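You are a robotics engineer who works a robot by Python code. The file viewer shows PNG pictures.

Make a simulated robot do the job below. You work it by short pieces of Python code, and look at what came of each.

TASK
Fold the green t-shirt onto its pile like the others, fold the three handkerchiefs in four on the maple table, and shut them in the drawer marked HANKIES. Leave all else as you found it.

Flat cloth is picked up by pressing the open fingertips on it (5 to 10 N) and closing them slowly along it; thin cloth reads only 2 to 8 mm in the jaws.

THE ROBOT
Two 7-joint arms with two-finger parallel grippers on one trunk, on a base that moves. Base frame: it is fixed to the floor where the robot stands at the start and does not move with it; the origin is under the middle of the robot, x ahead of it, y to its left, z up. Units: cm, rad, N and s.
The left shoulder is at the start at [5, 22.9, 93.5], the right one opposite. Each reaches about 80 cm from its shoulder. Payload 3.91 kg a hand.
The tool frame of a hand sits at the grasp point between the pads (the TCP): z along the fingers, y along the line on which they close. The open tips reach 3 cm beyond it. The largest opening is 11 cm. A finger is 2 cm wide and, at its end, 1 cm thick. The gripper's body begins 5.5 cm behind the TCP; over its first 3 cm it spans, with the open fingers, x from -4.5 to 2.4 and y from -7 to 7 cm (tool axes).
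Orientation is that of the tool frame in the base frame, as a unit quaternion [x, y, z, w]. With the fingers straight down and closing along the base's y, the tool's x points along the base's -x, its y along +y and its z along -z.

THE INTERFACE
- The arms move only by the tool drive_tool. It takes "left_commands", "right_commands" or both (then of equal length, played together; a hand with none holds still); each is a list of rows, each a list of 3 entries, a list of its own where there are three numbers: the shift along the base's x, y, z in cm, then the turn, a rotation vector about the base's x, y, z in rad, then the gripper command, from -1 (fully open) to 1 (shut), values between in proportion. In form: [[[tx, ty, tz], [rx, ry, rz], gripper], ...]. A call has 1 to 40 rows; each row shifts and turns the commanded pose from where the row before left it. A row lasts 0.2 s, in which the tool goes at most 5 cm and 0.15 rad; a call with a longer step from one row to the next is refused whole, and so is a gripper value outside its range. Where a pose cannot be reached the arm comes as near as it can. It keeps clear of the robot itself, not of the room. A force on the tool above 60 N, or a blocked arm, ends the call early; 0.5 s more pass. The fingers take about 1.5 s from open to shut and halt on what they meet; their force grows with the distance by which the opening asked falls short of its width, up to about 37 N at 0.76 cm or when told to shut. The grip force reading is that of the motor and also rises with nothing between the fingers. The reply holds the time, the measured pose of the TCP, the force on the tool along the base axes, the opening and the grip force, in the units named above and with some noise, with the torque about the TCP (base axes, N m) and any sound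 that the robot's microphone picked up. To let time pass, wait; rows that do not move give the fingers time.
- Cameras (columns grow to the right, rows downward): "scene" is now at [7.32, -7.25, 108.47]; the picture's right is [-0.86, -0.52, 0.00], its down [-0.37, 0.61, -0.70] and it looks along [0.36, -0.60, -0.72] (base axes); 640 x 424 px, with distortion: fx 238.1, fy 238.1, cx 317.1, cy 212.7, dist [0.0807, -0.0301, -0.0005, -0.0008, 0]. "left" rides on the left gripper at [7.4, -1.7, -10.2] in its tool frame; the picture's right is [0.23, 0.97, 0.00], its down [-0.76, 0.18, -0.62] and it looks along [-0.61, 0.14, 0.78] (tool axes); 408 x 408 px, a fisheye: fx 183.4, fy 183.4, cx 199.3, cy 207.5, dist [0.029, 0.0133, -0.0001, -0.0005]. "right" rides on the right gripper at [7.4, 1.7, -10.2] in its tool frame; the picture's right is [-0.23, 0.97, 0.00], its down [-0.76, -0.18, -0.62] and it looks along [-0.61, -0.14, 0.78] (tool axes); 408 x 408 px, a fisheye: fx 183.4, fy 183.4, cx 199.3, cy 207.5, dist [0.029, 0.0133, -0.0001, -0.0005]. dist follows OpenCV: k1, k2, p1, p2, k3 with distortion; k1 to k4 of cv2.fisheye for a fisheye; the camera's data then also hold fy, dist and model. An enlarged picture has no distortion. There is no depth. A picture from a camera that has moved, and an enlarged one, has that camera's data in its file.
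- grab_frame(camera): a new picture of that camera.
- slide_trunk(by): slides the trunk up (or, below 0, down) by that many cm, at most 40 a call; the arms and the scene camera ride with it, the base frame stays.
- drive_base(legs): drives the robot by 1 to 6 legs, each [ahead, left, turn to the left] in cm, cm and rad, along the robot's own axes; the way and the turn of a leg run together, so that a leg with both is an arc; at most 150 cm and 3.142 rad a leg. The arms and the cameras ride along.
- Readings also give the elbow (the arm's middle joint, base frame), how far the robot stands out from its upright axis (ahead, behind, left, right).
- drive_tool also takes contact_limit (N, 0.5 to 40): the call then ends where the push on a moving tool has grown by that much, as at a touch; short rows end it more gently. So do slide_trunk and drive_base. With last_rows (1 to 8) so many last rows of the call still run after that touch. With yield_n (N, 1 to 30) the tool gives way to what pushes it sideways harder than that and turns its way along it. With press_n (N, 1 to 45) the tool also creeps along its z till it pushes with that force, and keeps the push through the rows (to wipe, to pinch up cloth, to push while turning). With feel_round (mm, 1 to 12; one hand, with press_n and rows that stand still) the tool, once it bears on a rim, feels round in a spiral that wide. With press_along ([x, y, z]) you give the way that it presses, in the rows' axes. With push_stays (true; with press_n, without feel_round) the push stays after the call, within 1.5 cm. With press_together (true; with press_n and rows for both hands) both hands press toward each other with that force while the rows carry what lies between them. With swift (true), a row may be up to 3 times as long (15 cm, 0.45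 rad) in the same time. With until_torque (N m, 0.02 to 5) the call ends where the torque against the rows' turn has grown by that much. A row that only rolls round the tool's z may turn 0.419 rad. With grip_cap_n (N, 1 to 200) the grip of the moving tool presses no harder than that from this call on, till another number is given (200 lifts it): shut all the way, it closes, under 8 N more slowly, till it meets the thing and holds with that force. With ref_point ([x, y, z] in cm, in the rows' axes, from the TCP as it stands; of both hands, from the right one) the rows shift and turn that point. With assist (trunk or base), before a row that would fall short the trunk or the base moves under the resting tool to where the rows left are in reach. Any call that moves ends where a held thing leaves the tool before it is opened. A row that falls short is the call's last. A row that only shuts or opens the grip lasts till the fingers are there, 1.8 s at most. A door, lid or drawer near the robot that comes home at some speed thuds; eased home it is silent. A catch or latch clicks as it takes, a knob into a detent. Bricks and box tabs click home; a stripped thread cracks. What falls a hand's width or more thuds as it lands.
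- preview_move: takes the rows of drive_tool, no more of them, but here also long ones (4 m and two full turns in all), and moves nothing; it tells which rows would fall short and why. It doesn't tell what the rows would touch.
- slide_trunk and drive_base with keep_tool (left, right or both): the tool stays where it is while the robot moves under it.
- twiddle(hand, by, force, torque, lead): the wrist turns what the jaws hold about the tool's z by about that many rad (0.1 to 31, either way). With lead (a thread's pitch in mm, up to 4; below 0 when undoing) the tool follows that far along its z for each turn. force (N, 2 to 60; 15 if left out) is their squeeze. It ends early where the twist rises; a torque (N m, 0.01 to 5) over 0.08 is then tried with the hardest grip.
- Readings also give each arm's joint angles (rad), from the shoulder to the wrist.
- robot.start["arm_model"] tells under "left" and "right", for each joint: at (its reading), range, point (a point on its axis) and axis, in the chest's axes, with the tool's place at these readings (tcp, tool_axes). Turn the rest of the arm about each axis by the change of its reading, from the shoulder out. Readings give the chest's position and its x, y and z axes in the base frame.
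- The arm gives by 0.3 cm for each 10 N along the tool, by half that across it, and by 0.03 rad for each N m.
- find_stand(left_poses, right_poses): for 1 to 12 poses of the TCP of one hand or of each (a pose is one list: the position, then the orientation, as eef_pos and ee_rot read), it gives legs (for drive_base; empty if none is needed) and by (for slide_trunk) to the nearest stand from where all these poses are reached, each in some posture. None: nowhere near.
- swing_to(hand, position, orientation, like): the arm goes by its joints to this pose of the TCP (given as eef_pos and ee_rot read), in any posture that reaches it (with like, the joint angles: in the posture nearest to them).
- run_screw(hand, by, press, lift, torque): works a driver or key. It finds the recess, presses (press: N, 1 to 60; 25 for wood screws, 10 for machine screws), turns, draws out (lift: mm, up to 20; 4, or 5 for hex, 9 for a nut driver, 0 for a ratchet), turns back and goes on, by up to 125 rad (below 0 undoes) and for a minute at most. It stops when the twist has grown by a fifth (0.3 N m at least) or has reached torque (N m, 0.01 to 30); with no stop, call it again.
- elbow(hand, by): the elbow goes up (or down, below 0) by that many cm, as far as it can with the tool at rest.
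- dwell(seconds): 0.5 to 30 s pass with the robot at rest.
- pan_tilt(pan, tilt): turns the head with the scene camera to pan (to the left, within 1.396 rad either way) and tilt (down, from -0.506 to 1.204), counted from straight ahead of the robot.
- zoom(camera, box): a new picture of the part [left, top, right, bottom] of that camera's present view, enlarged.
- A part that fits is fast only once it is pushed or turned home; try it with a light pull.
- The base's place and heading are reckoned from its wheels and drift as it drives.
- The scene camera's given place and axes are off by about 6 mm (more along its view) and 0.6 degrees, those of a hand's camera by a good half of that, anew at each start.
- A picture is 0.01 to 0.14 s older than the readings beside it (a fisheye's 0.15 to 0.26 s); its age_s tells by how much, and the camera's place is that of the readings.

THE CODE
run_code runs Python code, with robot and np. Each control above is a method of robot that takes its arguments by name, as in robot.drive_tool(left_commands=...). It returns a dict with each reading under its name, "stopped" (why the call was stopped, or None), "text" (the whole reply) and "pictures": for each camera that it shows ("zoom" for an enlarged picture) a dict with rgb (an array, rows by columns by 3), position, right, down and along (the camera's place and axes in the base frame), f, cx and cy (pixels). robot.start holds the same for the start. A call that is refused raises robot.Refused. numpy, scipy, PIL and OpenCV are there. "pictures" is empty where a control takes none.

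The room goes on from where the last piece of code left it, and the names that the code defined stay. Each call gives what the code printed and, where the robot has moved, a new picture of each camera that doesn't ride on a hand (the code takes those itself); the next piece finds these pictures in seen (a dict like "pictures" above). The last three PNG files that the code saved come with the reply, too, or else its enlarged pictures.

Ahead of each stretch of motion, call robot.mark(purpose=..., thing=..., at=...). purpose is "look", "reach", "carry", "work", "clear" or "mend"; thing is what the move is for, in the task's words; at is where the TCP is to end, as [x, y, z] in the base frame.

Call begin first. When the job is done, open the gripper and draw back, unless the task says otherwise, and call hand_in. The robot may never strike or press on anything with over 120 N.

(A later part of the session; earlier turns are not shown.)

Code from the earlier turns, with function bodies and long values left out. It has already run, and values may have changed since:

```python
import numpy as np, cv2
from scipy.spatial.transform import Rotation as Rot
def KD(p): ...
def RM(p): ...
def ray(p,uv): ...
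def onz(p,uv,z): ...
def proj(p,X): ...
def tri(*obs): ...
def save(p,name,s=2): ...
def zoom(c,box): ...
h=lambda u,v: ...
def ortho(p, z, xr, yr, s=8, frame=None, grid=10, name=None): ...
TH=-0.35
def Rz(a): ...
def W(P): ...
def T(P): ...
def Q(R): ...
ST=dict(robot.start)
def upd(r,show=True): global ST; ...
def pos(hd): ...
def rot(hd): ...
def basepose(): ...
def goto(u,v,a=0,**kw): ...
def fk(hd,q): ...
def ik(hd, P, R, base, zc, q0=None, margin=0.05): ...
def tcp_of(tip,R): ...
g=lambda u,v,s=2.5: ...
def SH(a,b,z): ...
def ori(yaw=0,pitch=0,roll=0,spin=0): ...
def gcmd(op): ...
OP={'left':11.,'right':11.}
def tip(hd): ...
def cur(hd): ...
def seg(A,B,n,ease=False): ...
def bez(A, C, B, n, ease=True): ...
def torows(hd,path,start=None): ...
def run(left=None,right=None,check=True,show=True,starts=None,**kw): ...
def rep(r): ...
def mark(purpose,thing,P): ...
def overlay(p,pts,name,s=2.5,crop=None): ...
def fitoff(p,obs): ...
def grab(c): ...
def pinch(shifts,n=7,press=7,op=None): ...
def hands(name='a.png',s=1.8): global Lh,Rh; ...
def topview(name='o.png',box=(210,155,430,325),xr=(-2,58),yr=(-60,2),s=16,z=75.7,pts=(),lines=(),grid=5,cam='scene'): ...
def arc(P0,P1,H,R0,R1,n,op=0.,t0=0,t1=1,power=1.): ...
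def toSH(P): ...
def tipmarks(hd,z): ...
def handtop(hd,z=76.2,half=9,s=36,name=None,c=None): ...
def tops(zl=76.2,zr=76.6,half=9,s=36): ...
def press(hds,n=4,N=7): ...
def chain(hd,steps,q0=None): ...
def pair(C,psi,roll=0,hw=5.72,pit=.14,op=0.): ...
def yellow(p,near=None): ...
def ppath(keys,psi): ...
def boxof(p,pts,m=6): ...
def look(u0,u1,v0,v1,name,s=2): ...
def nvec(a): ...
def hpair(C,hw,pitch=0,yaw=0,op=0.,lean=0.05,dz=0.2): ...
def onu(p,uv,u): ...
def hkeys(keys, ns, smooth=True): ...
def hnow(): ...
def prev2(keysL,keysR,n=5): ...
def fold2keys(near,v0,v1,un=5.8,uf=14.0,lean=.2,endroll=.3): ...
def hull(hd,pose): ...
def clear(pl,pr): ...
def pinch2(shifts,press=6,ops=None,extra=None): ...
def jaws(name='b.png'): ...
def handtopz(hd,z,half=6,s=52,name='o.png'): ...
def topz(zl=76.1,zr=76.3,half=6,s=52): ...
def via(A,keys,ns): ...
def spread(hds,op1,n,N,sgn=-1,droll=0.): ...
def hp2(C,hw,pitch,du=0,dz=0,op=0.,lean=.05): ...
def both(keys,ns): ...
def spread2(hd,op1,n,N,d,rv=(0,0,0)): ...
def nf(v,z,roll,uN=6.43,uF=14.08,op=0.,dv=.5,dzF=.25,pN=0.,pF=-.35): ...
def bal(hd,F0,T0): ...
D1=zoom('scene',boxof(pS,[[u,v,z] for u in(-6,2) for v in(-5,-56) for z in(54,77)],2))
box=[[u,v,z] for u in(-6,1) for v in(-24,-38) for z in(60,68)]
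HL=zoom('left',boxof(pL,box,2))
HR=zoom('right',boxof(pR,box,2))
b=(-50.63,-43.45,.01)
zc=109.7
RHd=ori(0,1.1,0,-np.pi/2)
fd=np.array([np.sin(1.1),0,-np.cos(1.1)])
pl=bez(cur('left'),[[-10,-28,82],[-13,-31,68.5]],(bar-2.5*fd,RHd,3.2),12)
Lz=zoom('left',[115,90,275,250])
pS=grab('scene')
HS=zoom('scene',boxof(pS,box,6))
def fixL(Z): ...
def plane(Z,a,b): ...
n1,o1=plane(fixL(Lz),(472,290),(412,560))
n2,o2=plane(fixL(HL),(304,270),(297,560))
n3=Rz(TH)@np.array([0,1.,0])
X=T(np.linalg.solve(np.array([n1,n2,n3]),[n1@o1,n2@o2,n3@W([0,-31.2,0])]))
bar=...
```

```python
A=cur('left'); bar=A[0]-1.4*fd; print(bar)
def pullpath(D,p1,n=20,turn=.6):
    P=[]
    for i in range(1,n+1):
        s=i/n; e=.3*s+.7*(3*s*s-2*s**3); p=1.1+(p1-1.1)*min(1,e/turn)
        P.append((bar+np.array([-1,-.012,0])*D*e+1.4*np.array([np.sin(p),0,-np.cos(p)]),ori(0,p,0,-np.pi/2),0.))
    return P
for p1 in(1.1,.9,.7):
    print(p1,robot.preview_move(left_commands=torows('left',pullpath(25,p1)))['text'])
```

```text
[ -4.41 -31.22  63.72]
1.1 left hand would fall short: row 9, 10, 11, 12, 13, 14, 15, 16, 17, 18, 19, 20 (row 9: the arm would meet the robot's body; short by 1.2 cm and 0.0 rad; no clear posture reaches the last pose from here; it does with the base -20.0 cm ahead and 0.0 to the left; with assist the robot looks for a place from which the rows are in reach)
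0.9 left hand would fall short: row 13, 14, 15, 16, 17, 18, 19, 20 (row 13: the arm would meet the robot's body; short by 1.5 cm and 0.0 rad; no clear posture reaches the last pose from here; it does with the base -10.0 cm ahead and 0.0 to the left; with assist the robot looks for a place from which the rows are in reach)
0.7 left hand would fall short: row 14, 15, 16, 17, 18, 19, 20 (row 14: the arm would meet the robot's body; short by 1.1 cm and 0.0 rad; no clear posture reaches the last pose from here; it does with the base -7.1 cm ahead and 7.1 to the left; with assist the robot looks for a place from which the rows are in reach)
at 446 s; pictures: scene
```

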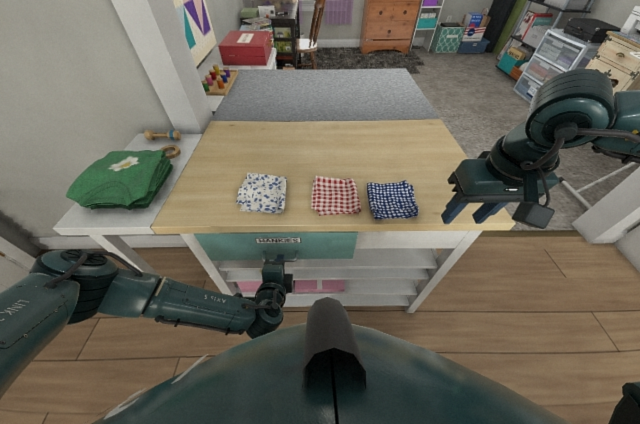

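```python
for p1,D in((.5,25),(.5,23),(.5,22),(.45,24),(.45,23)):
    print(p1,D,robot.preview_move(left_commands=torows('left',pullpath(D,p1,turn=.8)))['text'][:150])
for v in(-50,-55,-60):
    print(v,robot.find_stand(left_poses=[list(W(p[0])-3*p[1][:,2])+list(Rot.from_matrix(p[1]).as_quat()) for p in pullpath(24,.9)[::4]+pullpath(24,.9)[-1:]])['text']); break
```

```text
0.5 25 left hand would fall short: row 15, 16, 17, 18, 19, 20 (row 15: the arm would meet the robot's body; short by 0.6 cm and 0.017 rad; no clear posture r
0.5 23 left hand would fall short: row 17, 18, 19, 20 (row 17: the arm would meet the robot's body; short by 1.0 cm and 0.0 rad; no clear posture reaches the
0.5 22 left hand would fall short: row 18, 19, 20 (row 18: the arm would meet the robot's body; short by 0.8 cm and 0.0 rad; no clear posture reaches the las
0.45 24 left hand would fall short: row 16, 17, 18, 19, 20 (row 16: the arm would meet the robot's body; short by 0.3 cm and 0.0 rad; no clear posture reaches
0.45 23 left hand would fall short: row 17, 18, 19, 20 (row 17: the arm would meet the robot's body; short by 0.5 cm and 0.0 rad; no clear posture reaches the
-50 legs: [[7.5, -15.0, 0.0]]
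by: 0.0
at 446 s; pictures: scene
```

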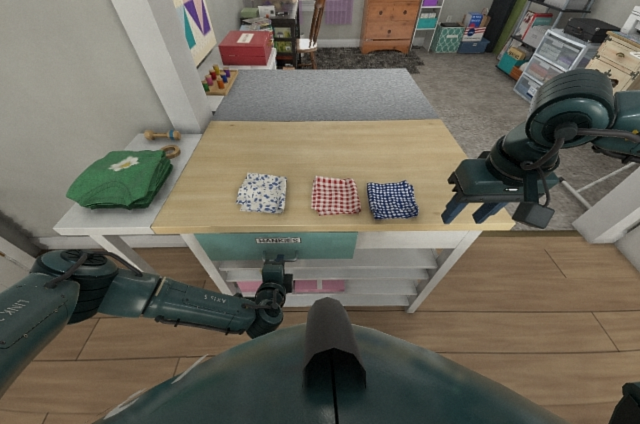

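```python
mark('work','drawer marked HANKIES',bar+[-24,0,0]-1.6*fd)
r=upd(robot.drive_base(legs=[[1.0,-14.5,0.0]],keep_tool='left')); print(basepose(),ST['stands out'])
A=cur('left'); bar=A[0]-1.4*fd
for p1,D in((1.1,25),(1.0,25),(.9,25)):
    print(p1,D,robot.preview_move(left_commands=torows('left',pullpath(D,p1,turn=.8)))['text'][:200])
```

```text
t=448.4 stop=stopped in leg 1: the robot was blocked (the scanner: something stands in the base's way); the commanded pose is now the measured one | l tip[ -3.17 -31.22  63.09] F=[ 0.73 -1.12 -0.8 ] gap=0.96 gf=36.7 | r tip[-10.64 -69.14  90.01] F=[-0.03  0.09 -0.1 ] gap=4.49 gf=0.1 
   >> ['stops so far: 4', "stopped in leg 1: the robot was blocked (the scanner: something stands in the base's way); the commanded pose is now the measured one"]
(array([-50.29, -43.69]), 0.012999999999999956) [48.0, 30.0, 42.0, 57.0]
1.1 25 left hand would fall short: row 9, 10, 11, 12, 13, 14, 15, 16, 17, 18, 19, 20 (row 9: the arm would meet the robot's body; short by 0.9 cm and 0.0 rad; no clear posture reaches the last pose from here
1.0 25 left hand would fall short: row 11, 12, 13, 14, 15, 16, 17, 18, 19, 20 (row 11: the arm would meet the robot's body; short by 1.7 cm and 0.0 rad; no clear posture reaches the last pose from here; it d
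0.9 25 left hand would fall short: row 12, 13, 14, 15, 16, 17, 18, 19, 20 (row 12: the arm would meet the robot's body; short by 0.3 cm and 0.0 rad; no clear posture reaches the last pose from here; it does
at 448 s; pictures: scene
```

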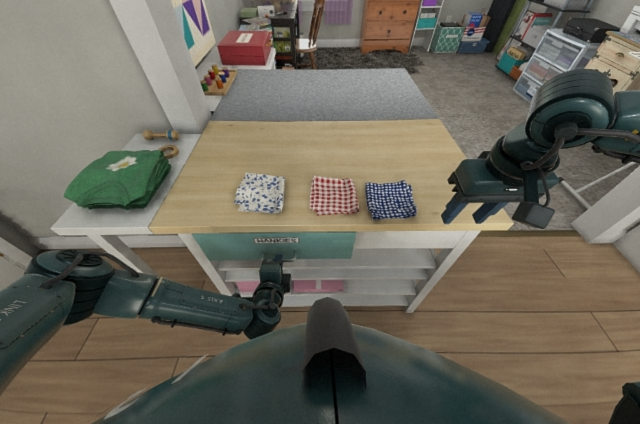

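```python
for p1,D in((.5,20),(.5,21),(.5,22),(.5,24),(.7,21),(.7,24)):
    print(p1,D,robot.preview_move(left_commands=torows('left',pullpath(D,p1,turn=.8)))['text'],'\n')
```

```text
0.5 20 every row is in reach 

0.5 21 left hand would fall short: row 19, 20 (row 19: the arm would meet the robot's body; short by 0.4 cm and 0.0 rad; the last pose is in reach with the trunk moved by -5.0 cm; with assist the robot looks for a place from which the rows are in reach) 

0.5 22 left hand would fall short: row 18, 19, 20 (row 18: the arm would meet the robot's body; short by 0.7 cm and 0.0 rad; no clear posture reaches the last pose from here; it does with the base -7.1 cm ahead and 7.1 to the left; it does with the tool turned by [0.087, 0.244, 0.0] rad about the base axes; with assist the robot looks for a place from which the rows are in reach) 

0.5 24 left hand would fall short: row 16, 17, 18, 19, 20 (row 16: the arm would meet the robot's body; short by 0.6 cm and 0.0 rad; no clear posture reaches the last pose from here; it does with the base -7.1 cm ahead and 7.1 to the left; it does with the tool turned by [0.175, 0.489, 0.0] rad about the base axes; with assist the robot looks for a place from which the rows are in reach) 

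0.7 21 left hand would fall short: row 17, 18, 19, 20 (row 17: the arm would meet the robot's body; short by 1.0 cm and 0.0 rad; no clear posture reaches the last pose from here; it does with the base -7.1 cm ahead and 7.1 to the left; it does with the tool turned by [0.175, 0.489, 0.0] rad about the base axes; with assist the robot looks for a place from which the rows are in reach) 

0.7 24 left hand would fall short: row 15, 16, 17, 18, 19, 20 (row 15: the arm would meet the robot's body; short by 1.3 cm and 0.017 rad; no clear posture reaches the last pose from here; it does with the base -7.1 cm ahead and 7.1 to the left; with assist the robot looks for a place from which the rows are in reach)
at 448 s; pictures: scene
```

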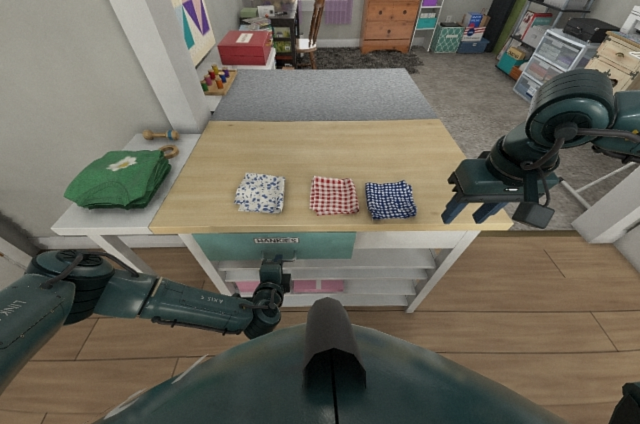

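```python
P=pullpath(20,.5,turn=.8)
mark('work','drawer marked HANKIES',P[-1][0]+[-1.4,0,2.6])
r=run(P)
print(r['text'][-600:])
pS=grab('scene'); D2=zoom('scene',boxof(pS,[[u,v,z] for u in(-26,2) for v in(-5,-56) for z in(57,76)],2)); save(D2,'a.png',2); hands('b.png')
```

```text
t=452.7 stop=None | l tip[-22.76 -31.73  63.14] F=[14.59 -4.68 10.  ] gap=0.96 gf=37.2 | r tip[-10.62 -69.16  89.97] F=[ 0.07 -0.19 -0.4 ] gap=4.49 gf=0.0 
   >> ['stops so far: 4']
71]
right_contact_force: [0.0, -0.2, -0.4]
right_wrist_torque: [0.0, -0.02, -0.02]
right_finger_gap: 4.49
right_grip_force: 0.0
right_joint angles: [1.84, 1.152, -1.803, 2.185, -1.595, 1.442, -2.121]
right_elbow: [-16.81, -94.99, 113.1]
left joints allow a turn about the tool's z of: [0.0, 0.0]
trunk travel left (down, up): [-31.7, 18.6]
robot x, y, heading: [-17.72, -41.3, -0.337]
stands out: [43.0, 30.0, 46.0, 57.0]
chest position: [-17.85, -41.19, 109.72]
chest axes: [[0.9425, -0.3341, -0.0003], [0.3341, 0.9425, 0.0004], [0.0001, -0.0005, 1.0]]
head pan, tilt: [-0.002, 0.85]
stops so far: 4
at 453 s; pictures: scene, a.png, b.png
```

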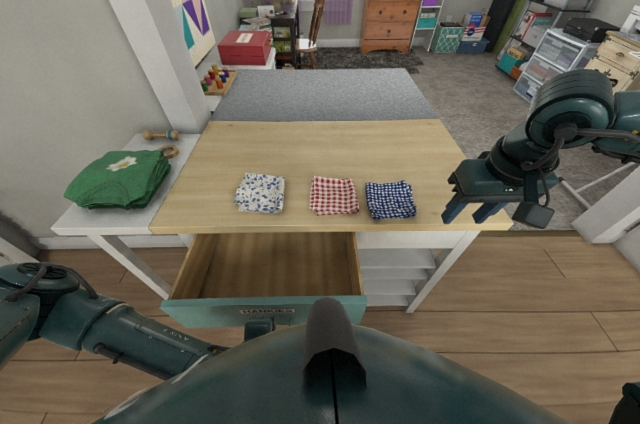

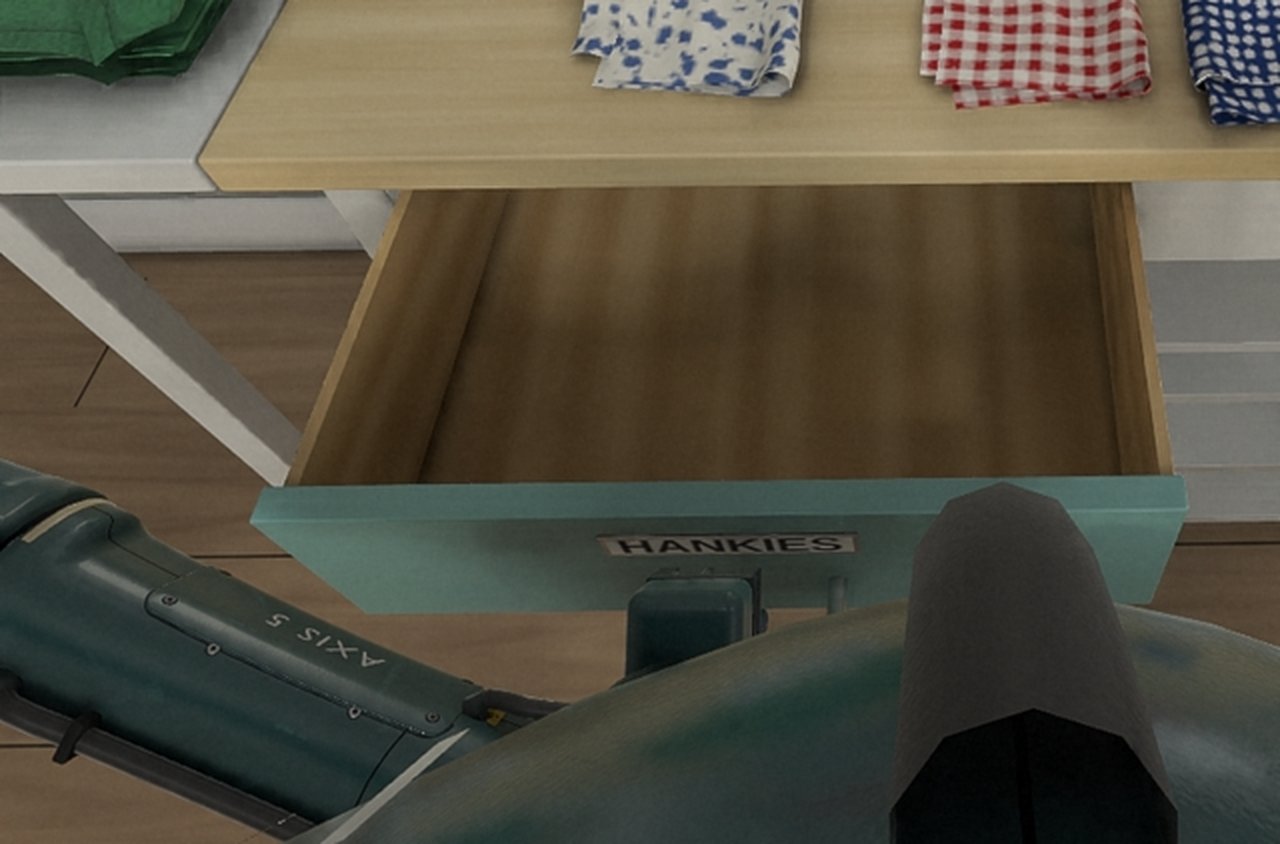

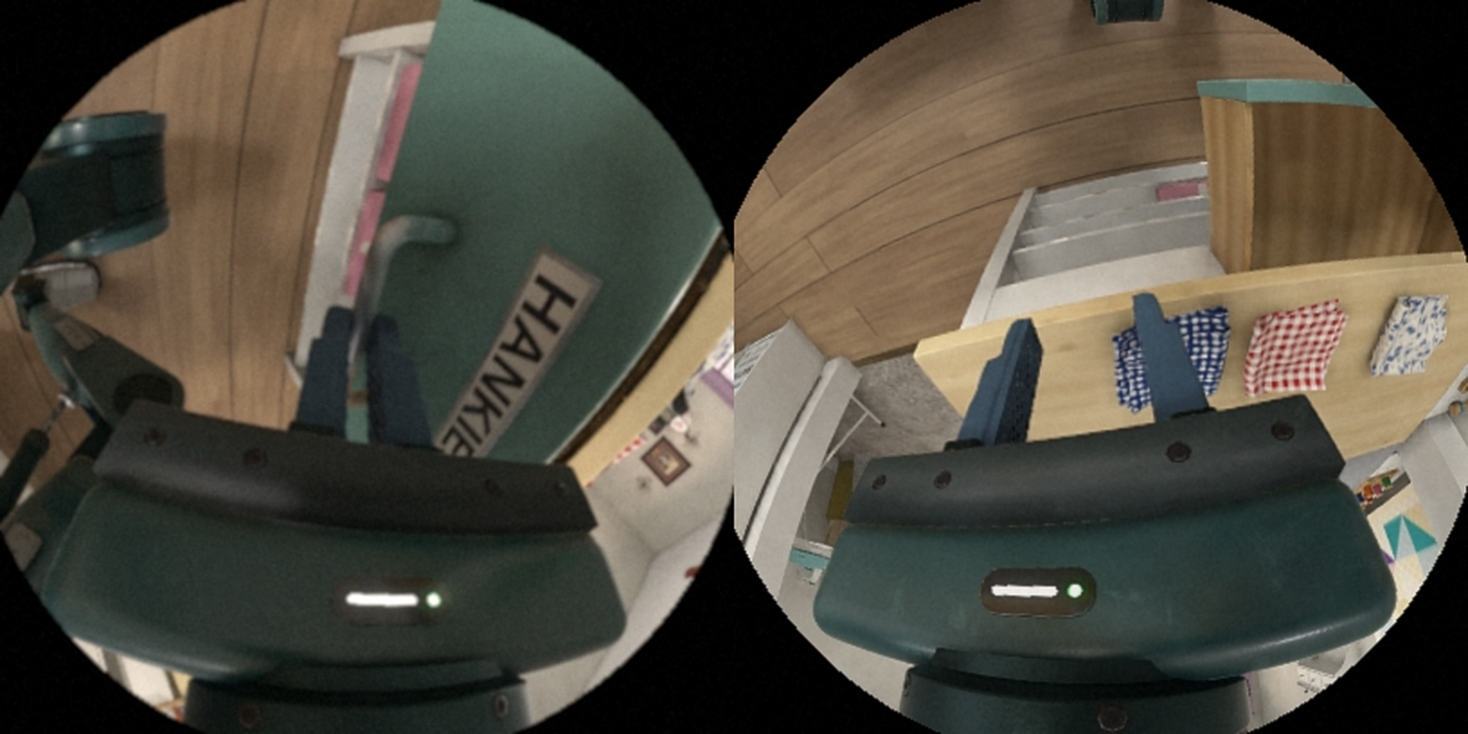

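```python
pR=grab('right')
print('front top', [T(onz(D2,h(*uv),72.3))[0] for uv in [(262,488),(250,522),(1185,476),(1188,507)]])
print('side tops', [T(onz(D2,h(*uv),71.5))[0] for uv in [(412,191),(296,486),(1120,183),(1160,475)]])
for z in(58,59,60): print('floor',z,[T(onz(D2,h(*uv),z))[0] for uv in [(510,190),(421,482),(1090,185),(1120,474)]])
print('table edge',T(onz(D2,h(300,157),75.9)),T(onz(D2,h(1200,150),75.9)))
z=Rz(TH).T@rot('left')[:,2]; print(np.arctan2(z[0],-z[2]),ST['left_wrist_torque'])
Z=topview('c.png',box=(200,150,440,240),xr=(-4,22),yr=(-74,-16),s=24,z=76.4,grid=2)
```

```text
front top [array([-18.75, -10.19,  72.3 ]), array([-20.37, -10.31,  72.3 ]), array([-17.81, -54.27,  72.3 ]), array([-19.31, -54.22,  72.3 ])]
side tops [array([ -0.63, -11.01,  71.5 ]), array([-18.33, -11.28,  71.5 ]), array([  0.29, -52.85,  71.5 ]), array([-17.44, -53.22,  71.5 ])]
floor 58 [array([ 9.41, -9.94, 58.  ]), array([-12.66, -10.57,  58.  ]), array([ 10.21, -52.99,  58.  ]), array([-11.81, -53.26,  58.  ])]
floor 59 [array([  8.67, -10.44,  59.  ]), array([-13.06, -11.07,  59.  ]), array([  9.46, -52.84,  59.  ]), array([-12.23, -53.11,  59.  ])]
floor 60 [array([  7.94, -10.95,  60.  ]), array([-13.46, -11.57,  60.  ]), array([  8.71, -52.7 ,  60.  ]), array([-12.64, -52.97,  60.  ])]
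table edge [[-1.57 -6.72 75.9 ]] [[ -0.68 -56.74  75.9 ]]
0.5378361460324662 [-0.52, -0.34, 0.45]
at 453 s; pictures: c.png
```

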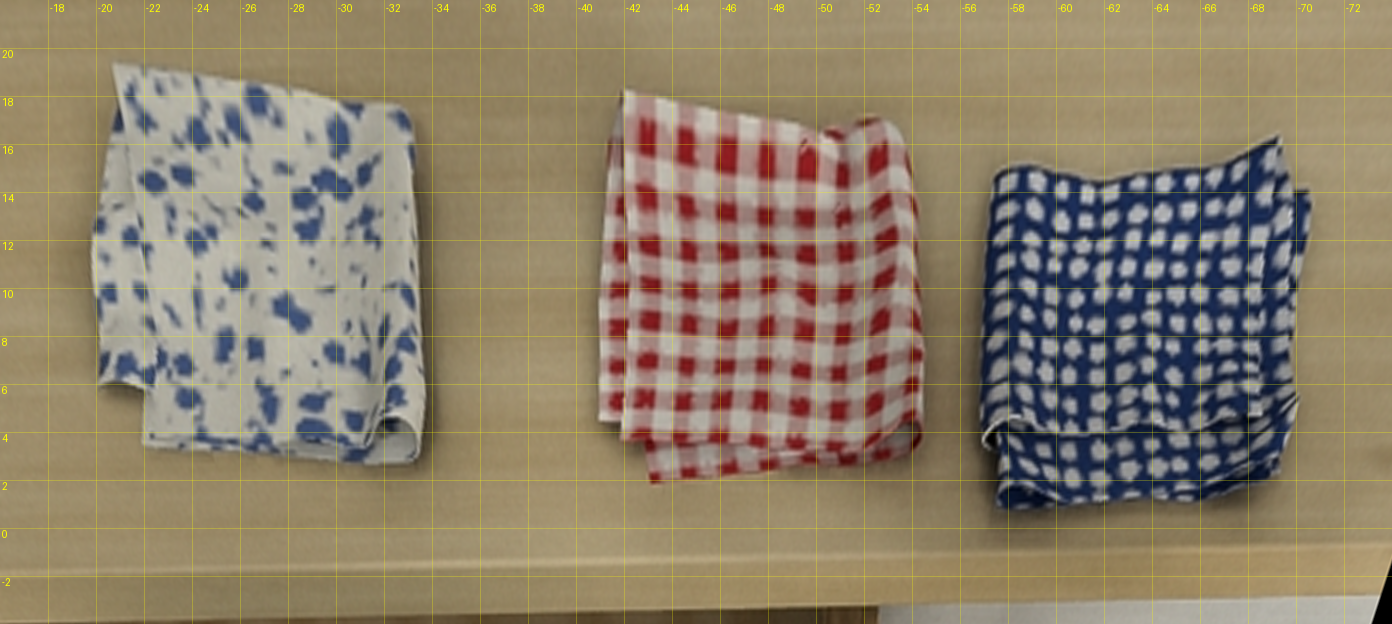

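```python
A=cur('left'); p=.54; f2=np.array([np.sin(p),0,-np.cos(p)]); R0=A[1]
# unload the arm first: the commanded pose is 1 cm beyond the measured one
rows0=[[(Rz(TH)@np.array([.9,0,.3])).tolist(),(Rz(TH)@np.array([0,-.04,0])).tolist(),1],[[0,0,0],[0,0,0],gcmd(2.3)]]
mark('clear','drawer marked HANKIES',[-24,-31.7,78])
r=upd(robot.drive_tool(left_commands=rows0))
A=cur('left'); OP['left']=2.3; A=cur('left')
Rup=ori(0,0,0,-np.pi/2)
pl=via(A,[(A[0]+[-.9,0,2.6],ori(0,.47,0,-np.pi/2),2.3),(np.array([-23.6,-31.7,74.5]),ori(0,.2,0,-np.pi/2),1.6),(np.array([-16.2,-31.7,75.2]),Rup,0.),(np.array([-15.8,-31.7,69.8]),Rup,0.)],[2,4,3,2])
print([np.round(x[0],1).tolist() for x in pl])
print(robot.preview_move(left_commands=torows('left',pl+seg(pl[-1],(np.array([-22.5,-31.8,69.8]),Rup,0.),5)))['text'])
Lz=zoom('left',[115,90,275,250]); save(Lz,'b.png',1.5)
```

```text
t=453.5 stop=None | l tip[-22.76 -31.4   62.9 ] F=[ 0.52 -0.55 -0.6 ] gap=2.28 gf=0.0 | r tip[-10.65 -69.13  90.03] F=[-0.13  0.06 -0.4 ] gap=4.49 gf=0.0 
   >> ['stops so far: 4']
[[-23.2, -31.4, 64.2], [-23.5, -31.4, 65.7], [-23.6, -31.5, 67.7], [-23.6, -31.5, 70.0], [-23.6, -31.6, 72.2], [-23.0, -31.7, 74.0], [-21.1, -31.7, 74.7], [-18.7, -31.7, 75.0], [-16.8, -31.7, 74.5], [-16.0, -31.7, 72.5], [-15.8, -31.7, 69.8]]
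every row is in reach
at 454 s; pictures: scene, b.png
```

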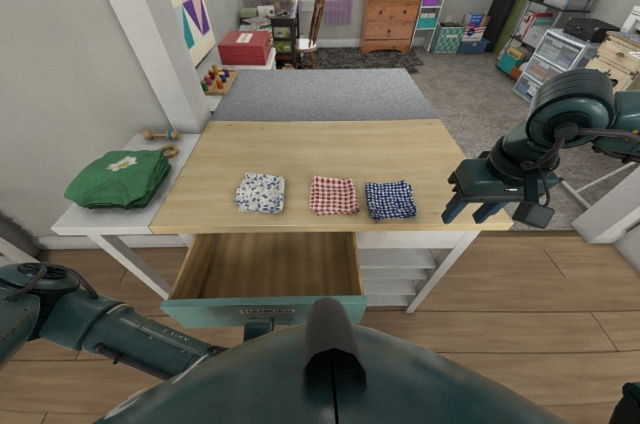

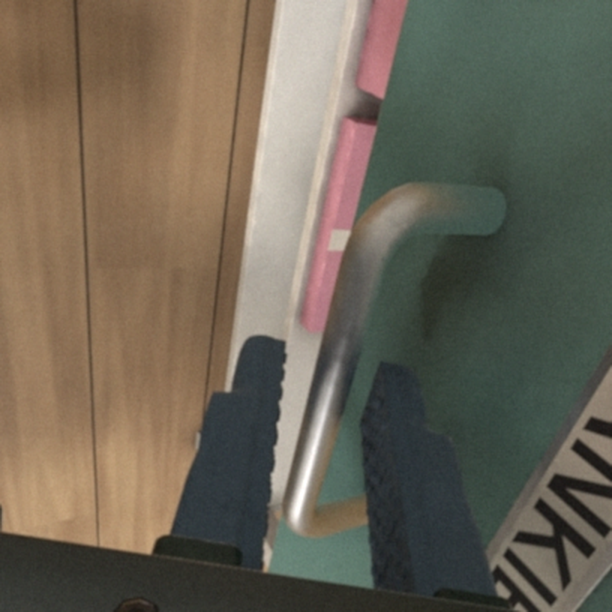

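```python
mark('work','drawer marked HANKIES',[-22.8,-31.8,72.8])
RP=ori(0,0.0,0,0)
pr=bez(cur('right'),[[4,-58,89]],(np.array([10.7,-52.5,80.5]),RP,4.5),len(pl))
print(clear(pl,pr))
r=run(pl,pr)
r=run(seg(cur('left'),(np.array([-22.8,-31.8,69.8]),Rup,0.),7,True),contact_limit=30)
pS=grab('scene'); D2=zoom('scene',boxof(pS,[[u,v,z] for u in(-28,2) for v in(-5,-56) for z in(57,76)],2)); save(D2,'a.png',1.5); hands('b.png')
a=handtopz('right',76.8,9,42,'o.png')
```

```text
[34.0, 32.7, 30.8, 29.0, 27.5, 25.4, 23.2, 21.0, 19.3, 19.1, 19.3]
t=456.2 stop=None | l tip[-15.73 -31.75  69.73] F=[ 0.27 -0.44 -0.5 ] gap=0.0 gf=25.8 | r tip[ 10.67 -52.45  80.55] F=[-0.04  0.41 -0.2 ] gap=4.49 gf=0.0 
   >> ['stops so far: 4']
t=459.4 stop=None | l tip[-22.08 -31.83  69.83] F=[14.47 -1.74 -2.6 ] gap=0.0 gf=26.4 | r tip[ 10.72 -52.46  80.38] F=[-0.36  0.4  -0.4 ] gap=4.49 gf=0.1 
   >> ['stops so far: 4']
at 459 s; pictures: scene, a.png, b.png, o.png
```

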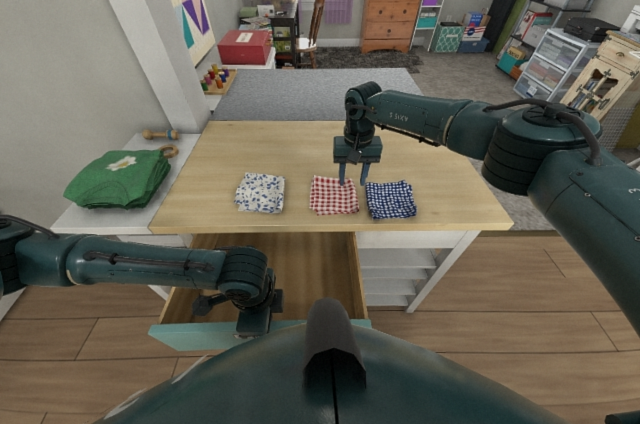

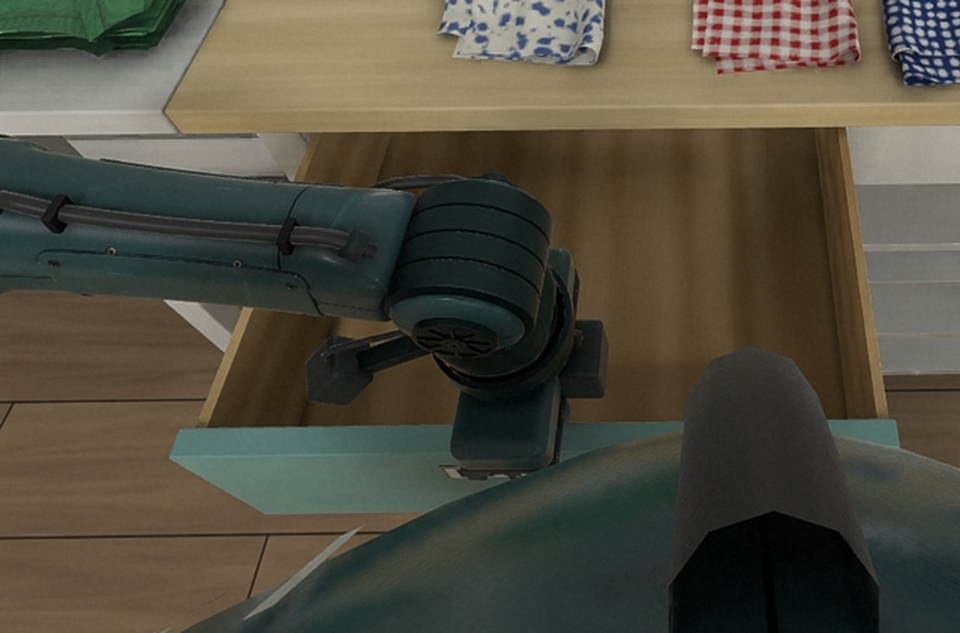

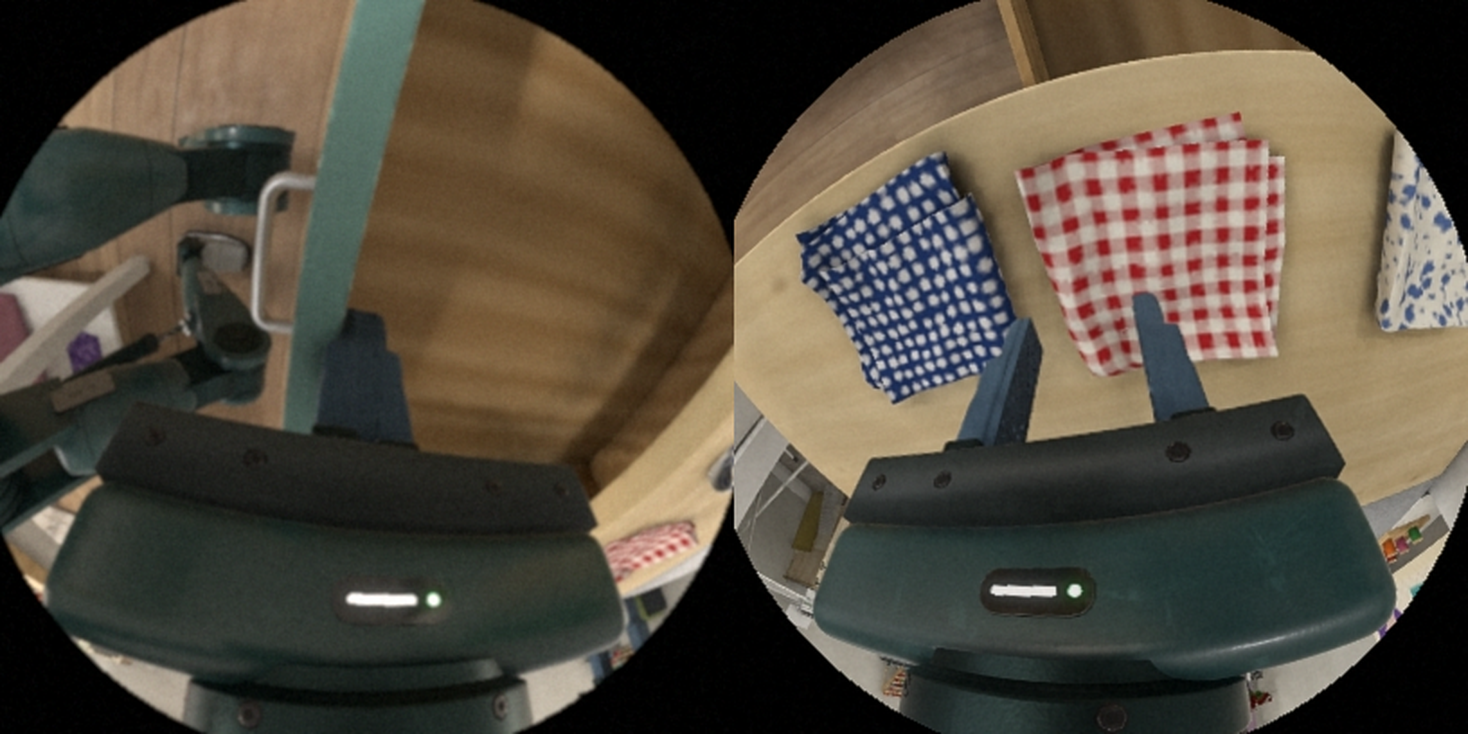

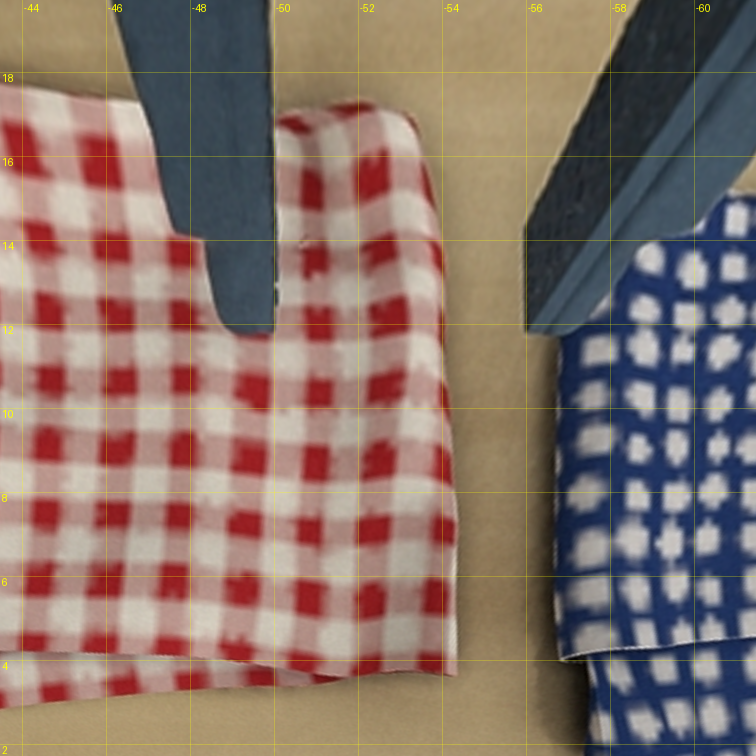

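```python
mark('reach','white handkerchief',[11,-31,82.5])
A=cur('left'); S=(np.array([-22.8,-31.8,69.8]),Rup,0.)
pl=via(S,[(np.array([-20.3,-31.8,72.5]),Rup,0.),(np.array([-13,-31.5,82.5]),ori(0,0,0,-np.pi*.35),1.5),(np.array([7,-31,83]),ori(0,0,0,-.15),4.5),(np.array([11,-31.05,79.6]),RP,4.5)],[1,4,8,3])
print(clear(pl,[cur('right')]*len(pl)))
r=run(pl,starts={'left':S})
topz(76.7,76.8,9,40)
pS=grab('scene'); D2=zoom('scene',boxof(pS,[[u,v,z] for u in(-28,2) for v in(-5,-56) for z in(57,76)],2)); save(D2,'a.png',2)
```

```text
[21.4, 20.0, 19.3, 18.2, 17.3, 16.5, 14.8, 13.4, 12.0, 10.6, 9.4, 7.6, 7.2, 7.4, 7.3, 7.5]
t=463.0 stop=None | l tip[ 10.99 -31.03  79.59] F=[ 0.43 -0.59 -0.3 ] gap=4.46 gf=0.0 | r tip[ 10.68 -52.47  80.48] F=[-0.38  0.18  0.  ] gap=4.49 gf=0.0 
   >> ['stops so far: 4']
at 463 s; pictures: scene, o.png, a.png
```

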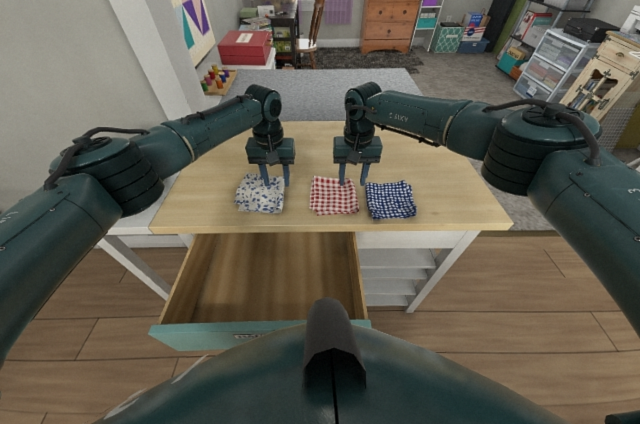

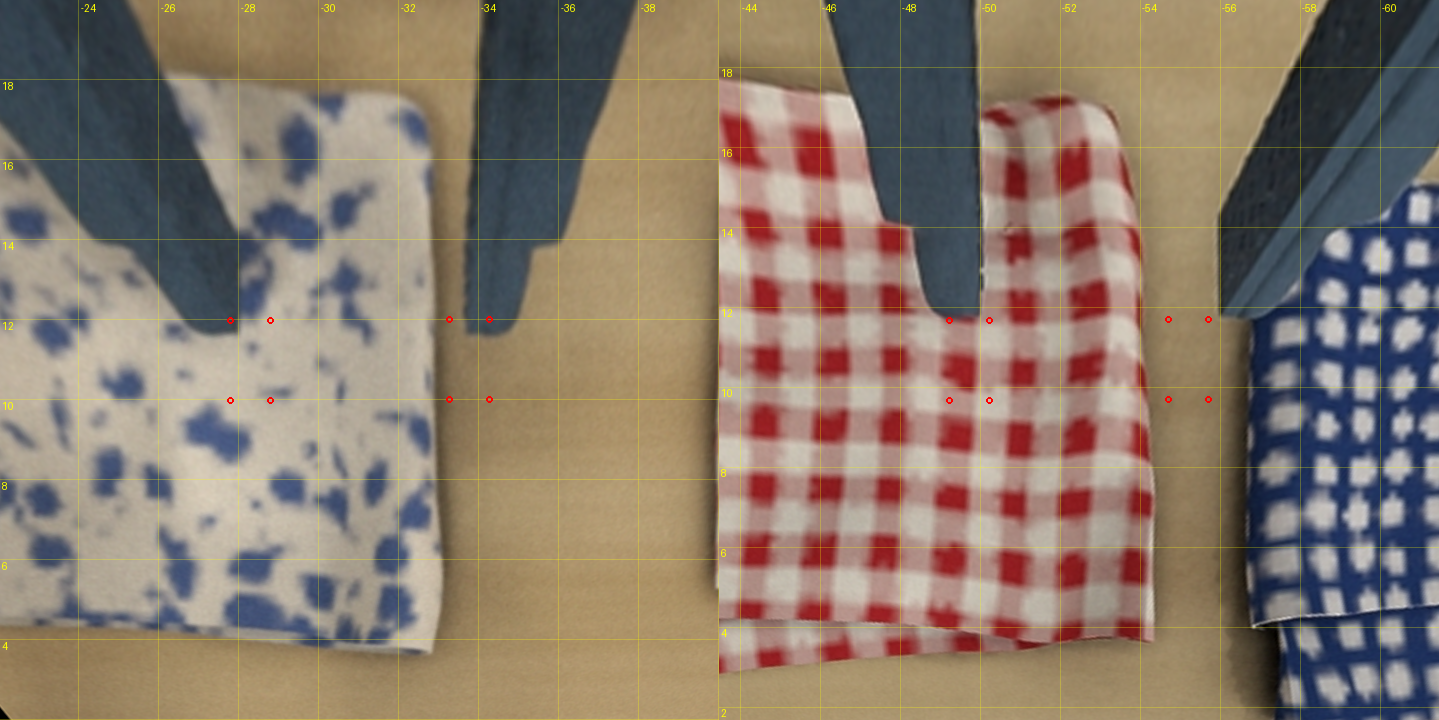

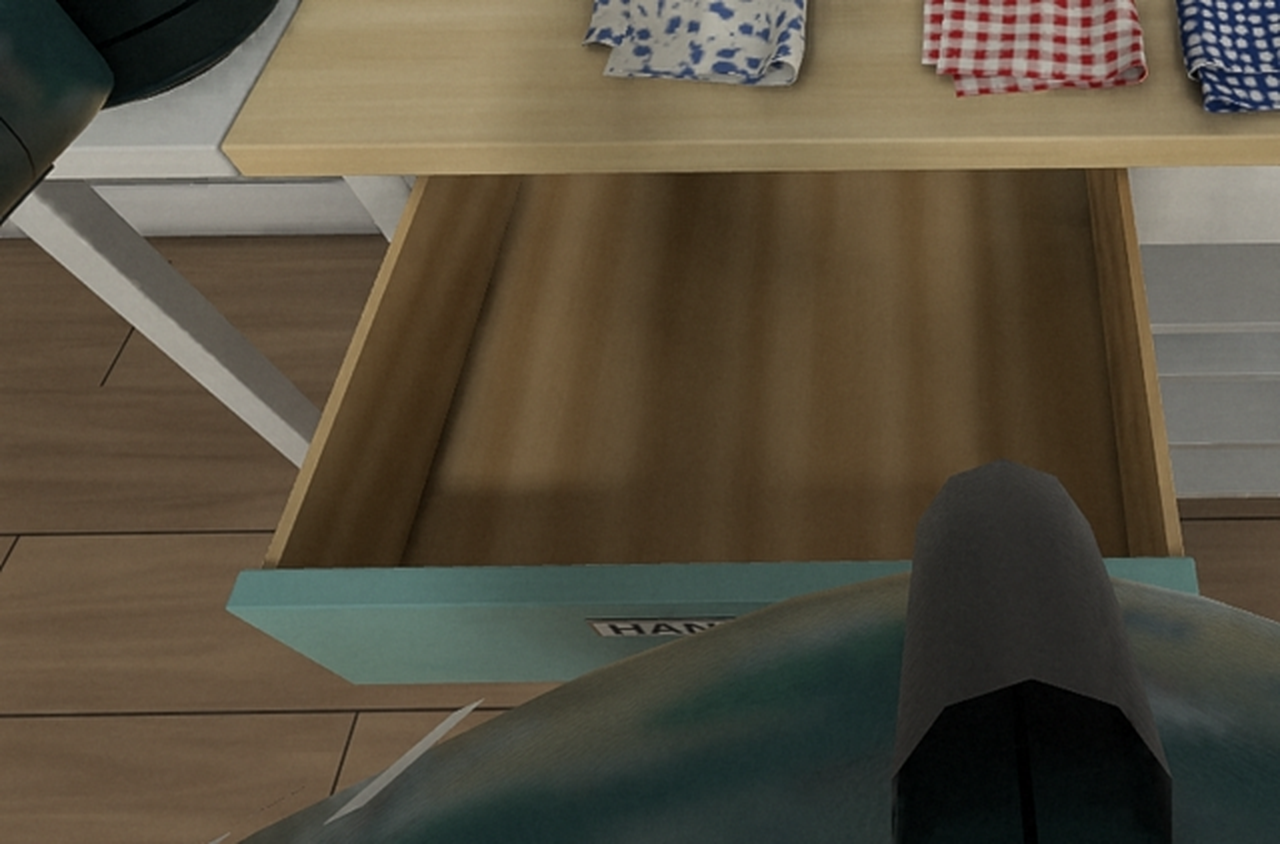

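```python
RPl=ori(0,0,.03,0)
run(seg(cur('left'),(np.array([11,-31.05,76.35]),RPl,4.5),2))
F0,T0=np.array(ST['left_contact_force']),np.array(ST['left_wrist_torque'])
press(['left'],3,6)
print(bal('left',F0,T0))
Lz=zoom('left',[115,90,275,250]); save(Lz,'a.png',1.5)
mark('work','white handkerchief',[11,-28.9,79.2])
pinch({'left':[0,2.1,0]},n=7,press=6)
Lz=zoom('left',[115,90,275,250]); save(Lz,'b.png',1.5)
look(0,22,-40,-16,'c.png',1.5)
```

```text
t=463.7 stop=None | l tip[ 11.02 -31.11  76.45] F=[ 0.43 -0.59 -0.4 ] gap=4.46 gf=0.1 | r tip[ 10.68 -52.47  80.47] F=[-0.42  0.27  0.  ] gap=4.49 gf=0.1 
   >> ['stops so far: 4']
t=464.6 stop=None | l tip[ 11.02 -31.09  76.04] F=[ 0.83 -0.23  7.3 ] gap=4.49 gf=0.3 | r tip[ 10.65 -52.48  80.52] F=[-0.04  0.41 -0.2 ] gap=4.49 gf=0.0 
   >> ['stops so far: 4']
(7.7, array([0.06, 1.79]))
t=466.7 stop=None | l tip[ 11.03 -29.14  76.09] F=[-0.35 -2.26  6.7 ] gap=0.53 gf=25.0 | r tip[ 10.65 -52.48  80.51] F=[-0.07  0.19  0.  ] gap=4.49 gf=0.0 
   >> ['stops so far: 4']
at 467 s; pictures: scene, a.png, b.png, c.png
```

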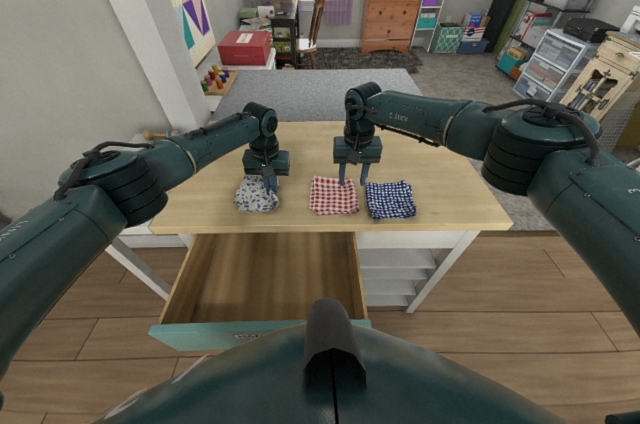

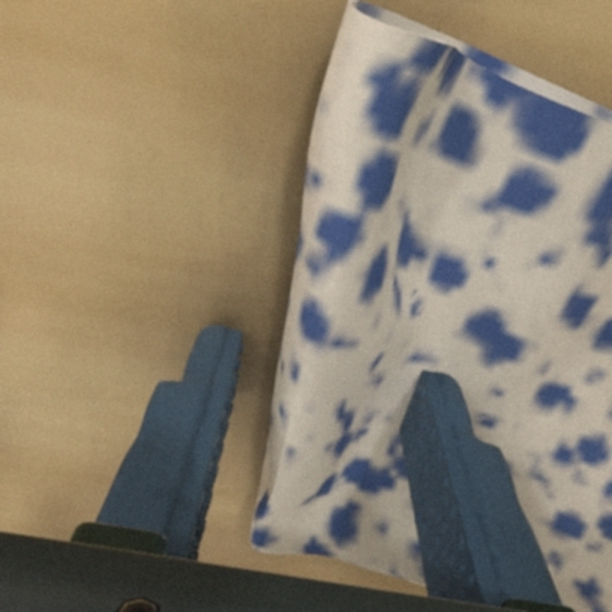

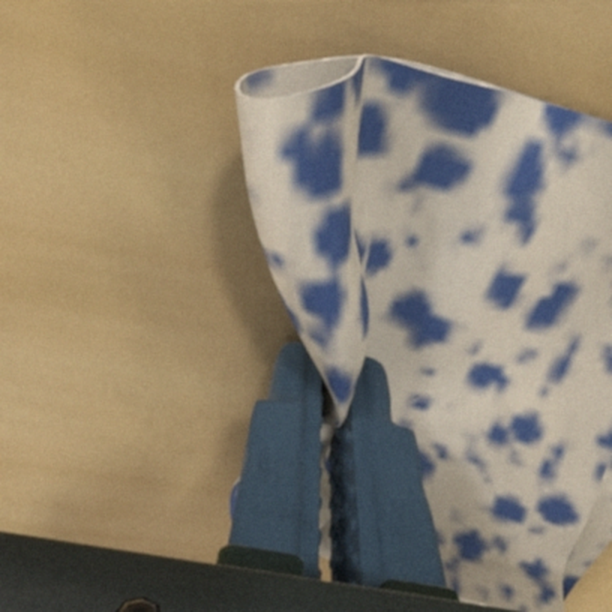

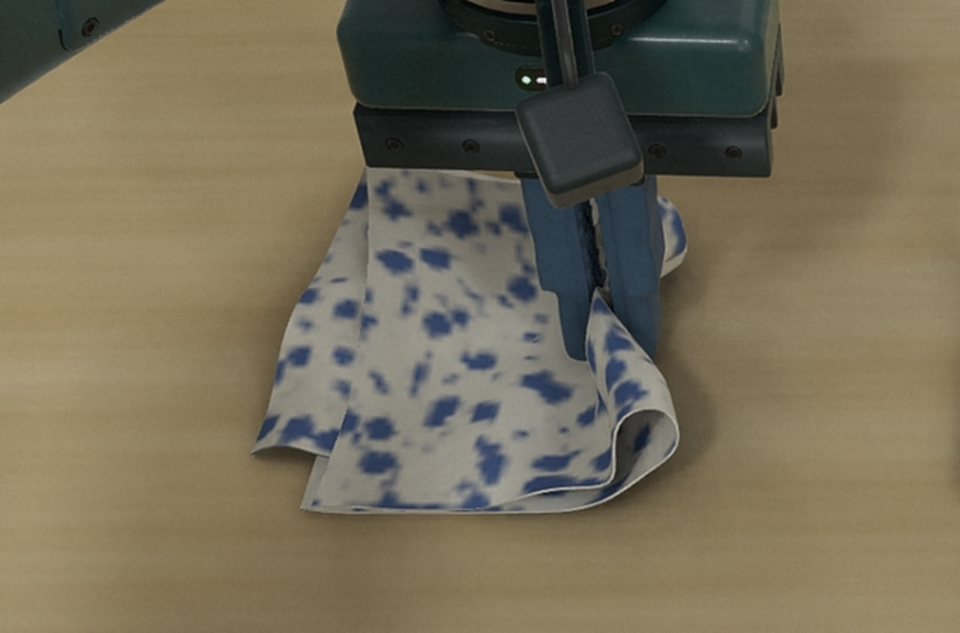

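```python
mark('carry','white handkerchief',[-11.5,-15,90])
pl=via(cur('left'),[(np.array([11,-26,83]),RP,0.),(np.array([8,-22,88.5]),RP,0.),(np.array([-11.5,-15.5,87]),RP,0.)],[3,3,7])
r=run(pl)
pS=grab('scene'); D3=zoom('scene',boxof(pS,[[u,v,z] for u in(-22,0) for v in(-8,-24) for z in(74,90)],2)); save(D3,'a.png',1.6); hands('b.png')
```

```text
t=469.8 stop=None | l tip[-11.58 -15.38  86.6 ] F=[ 0.45 -0.37 -0.6 ] gap=0.26 gf=15.7 | r tip[ 10.7  -52.48  80.49] F=[-0.07  0.19 -0.3 ] gap=4.49 gf=0.0 
   >> ['stops so far: 4']
at 470 s; pictures: scene, a.png, b.png
```

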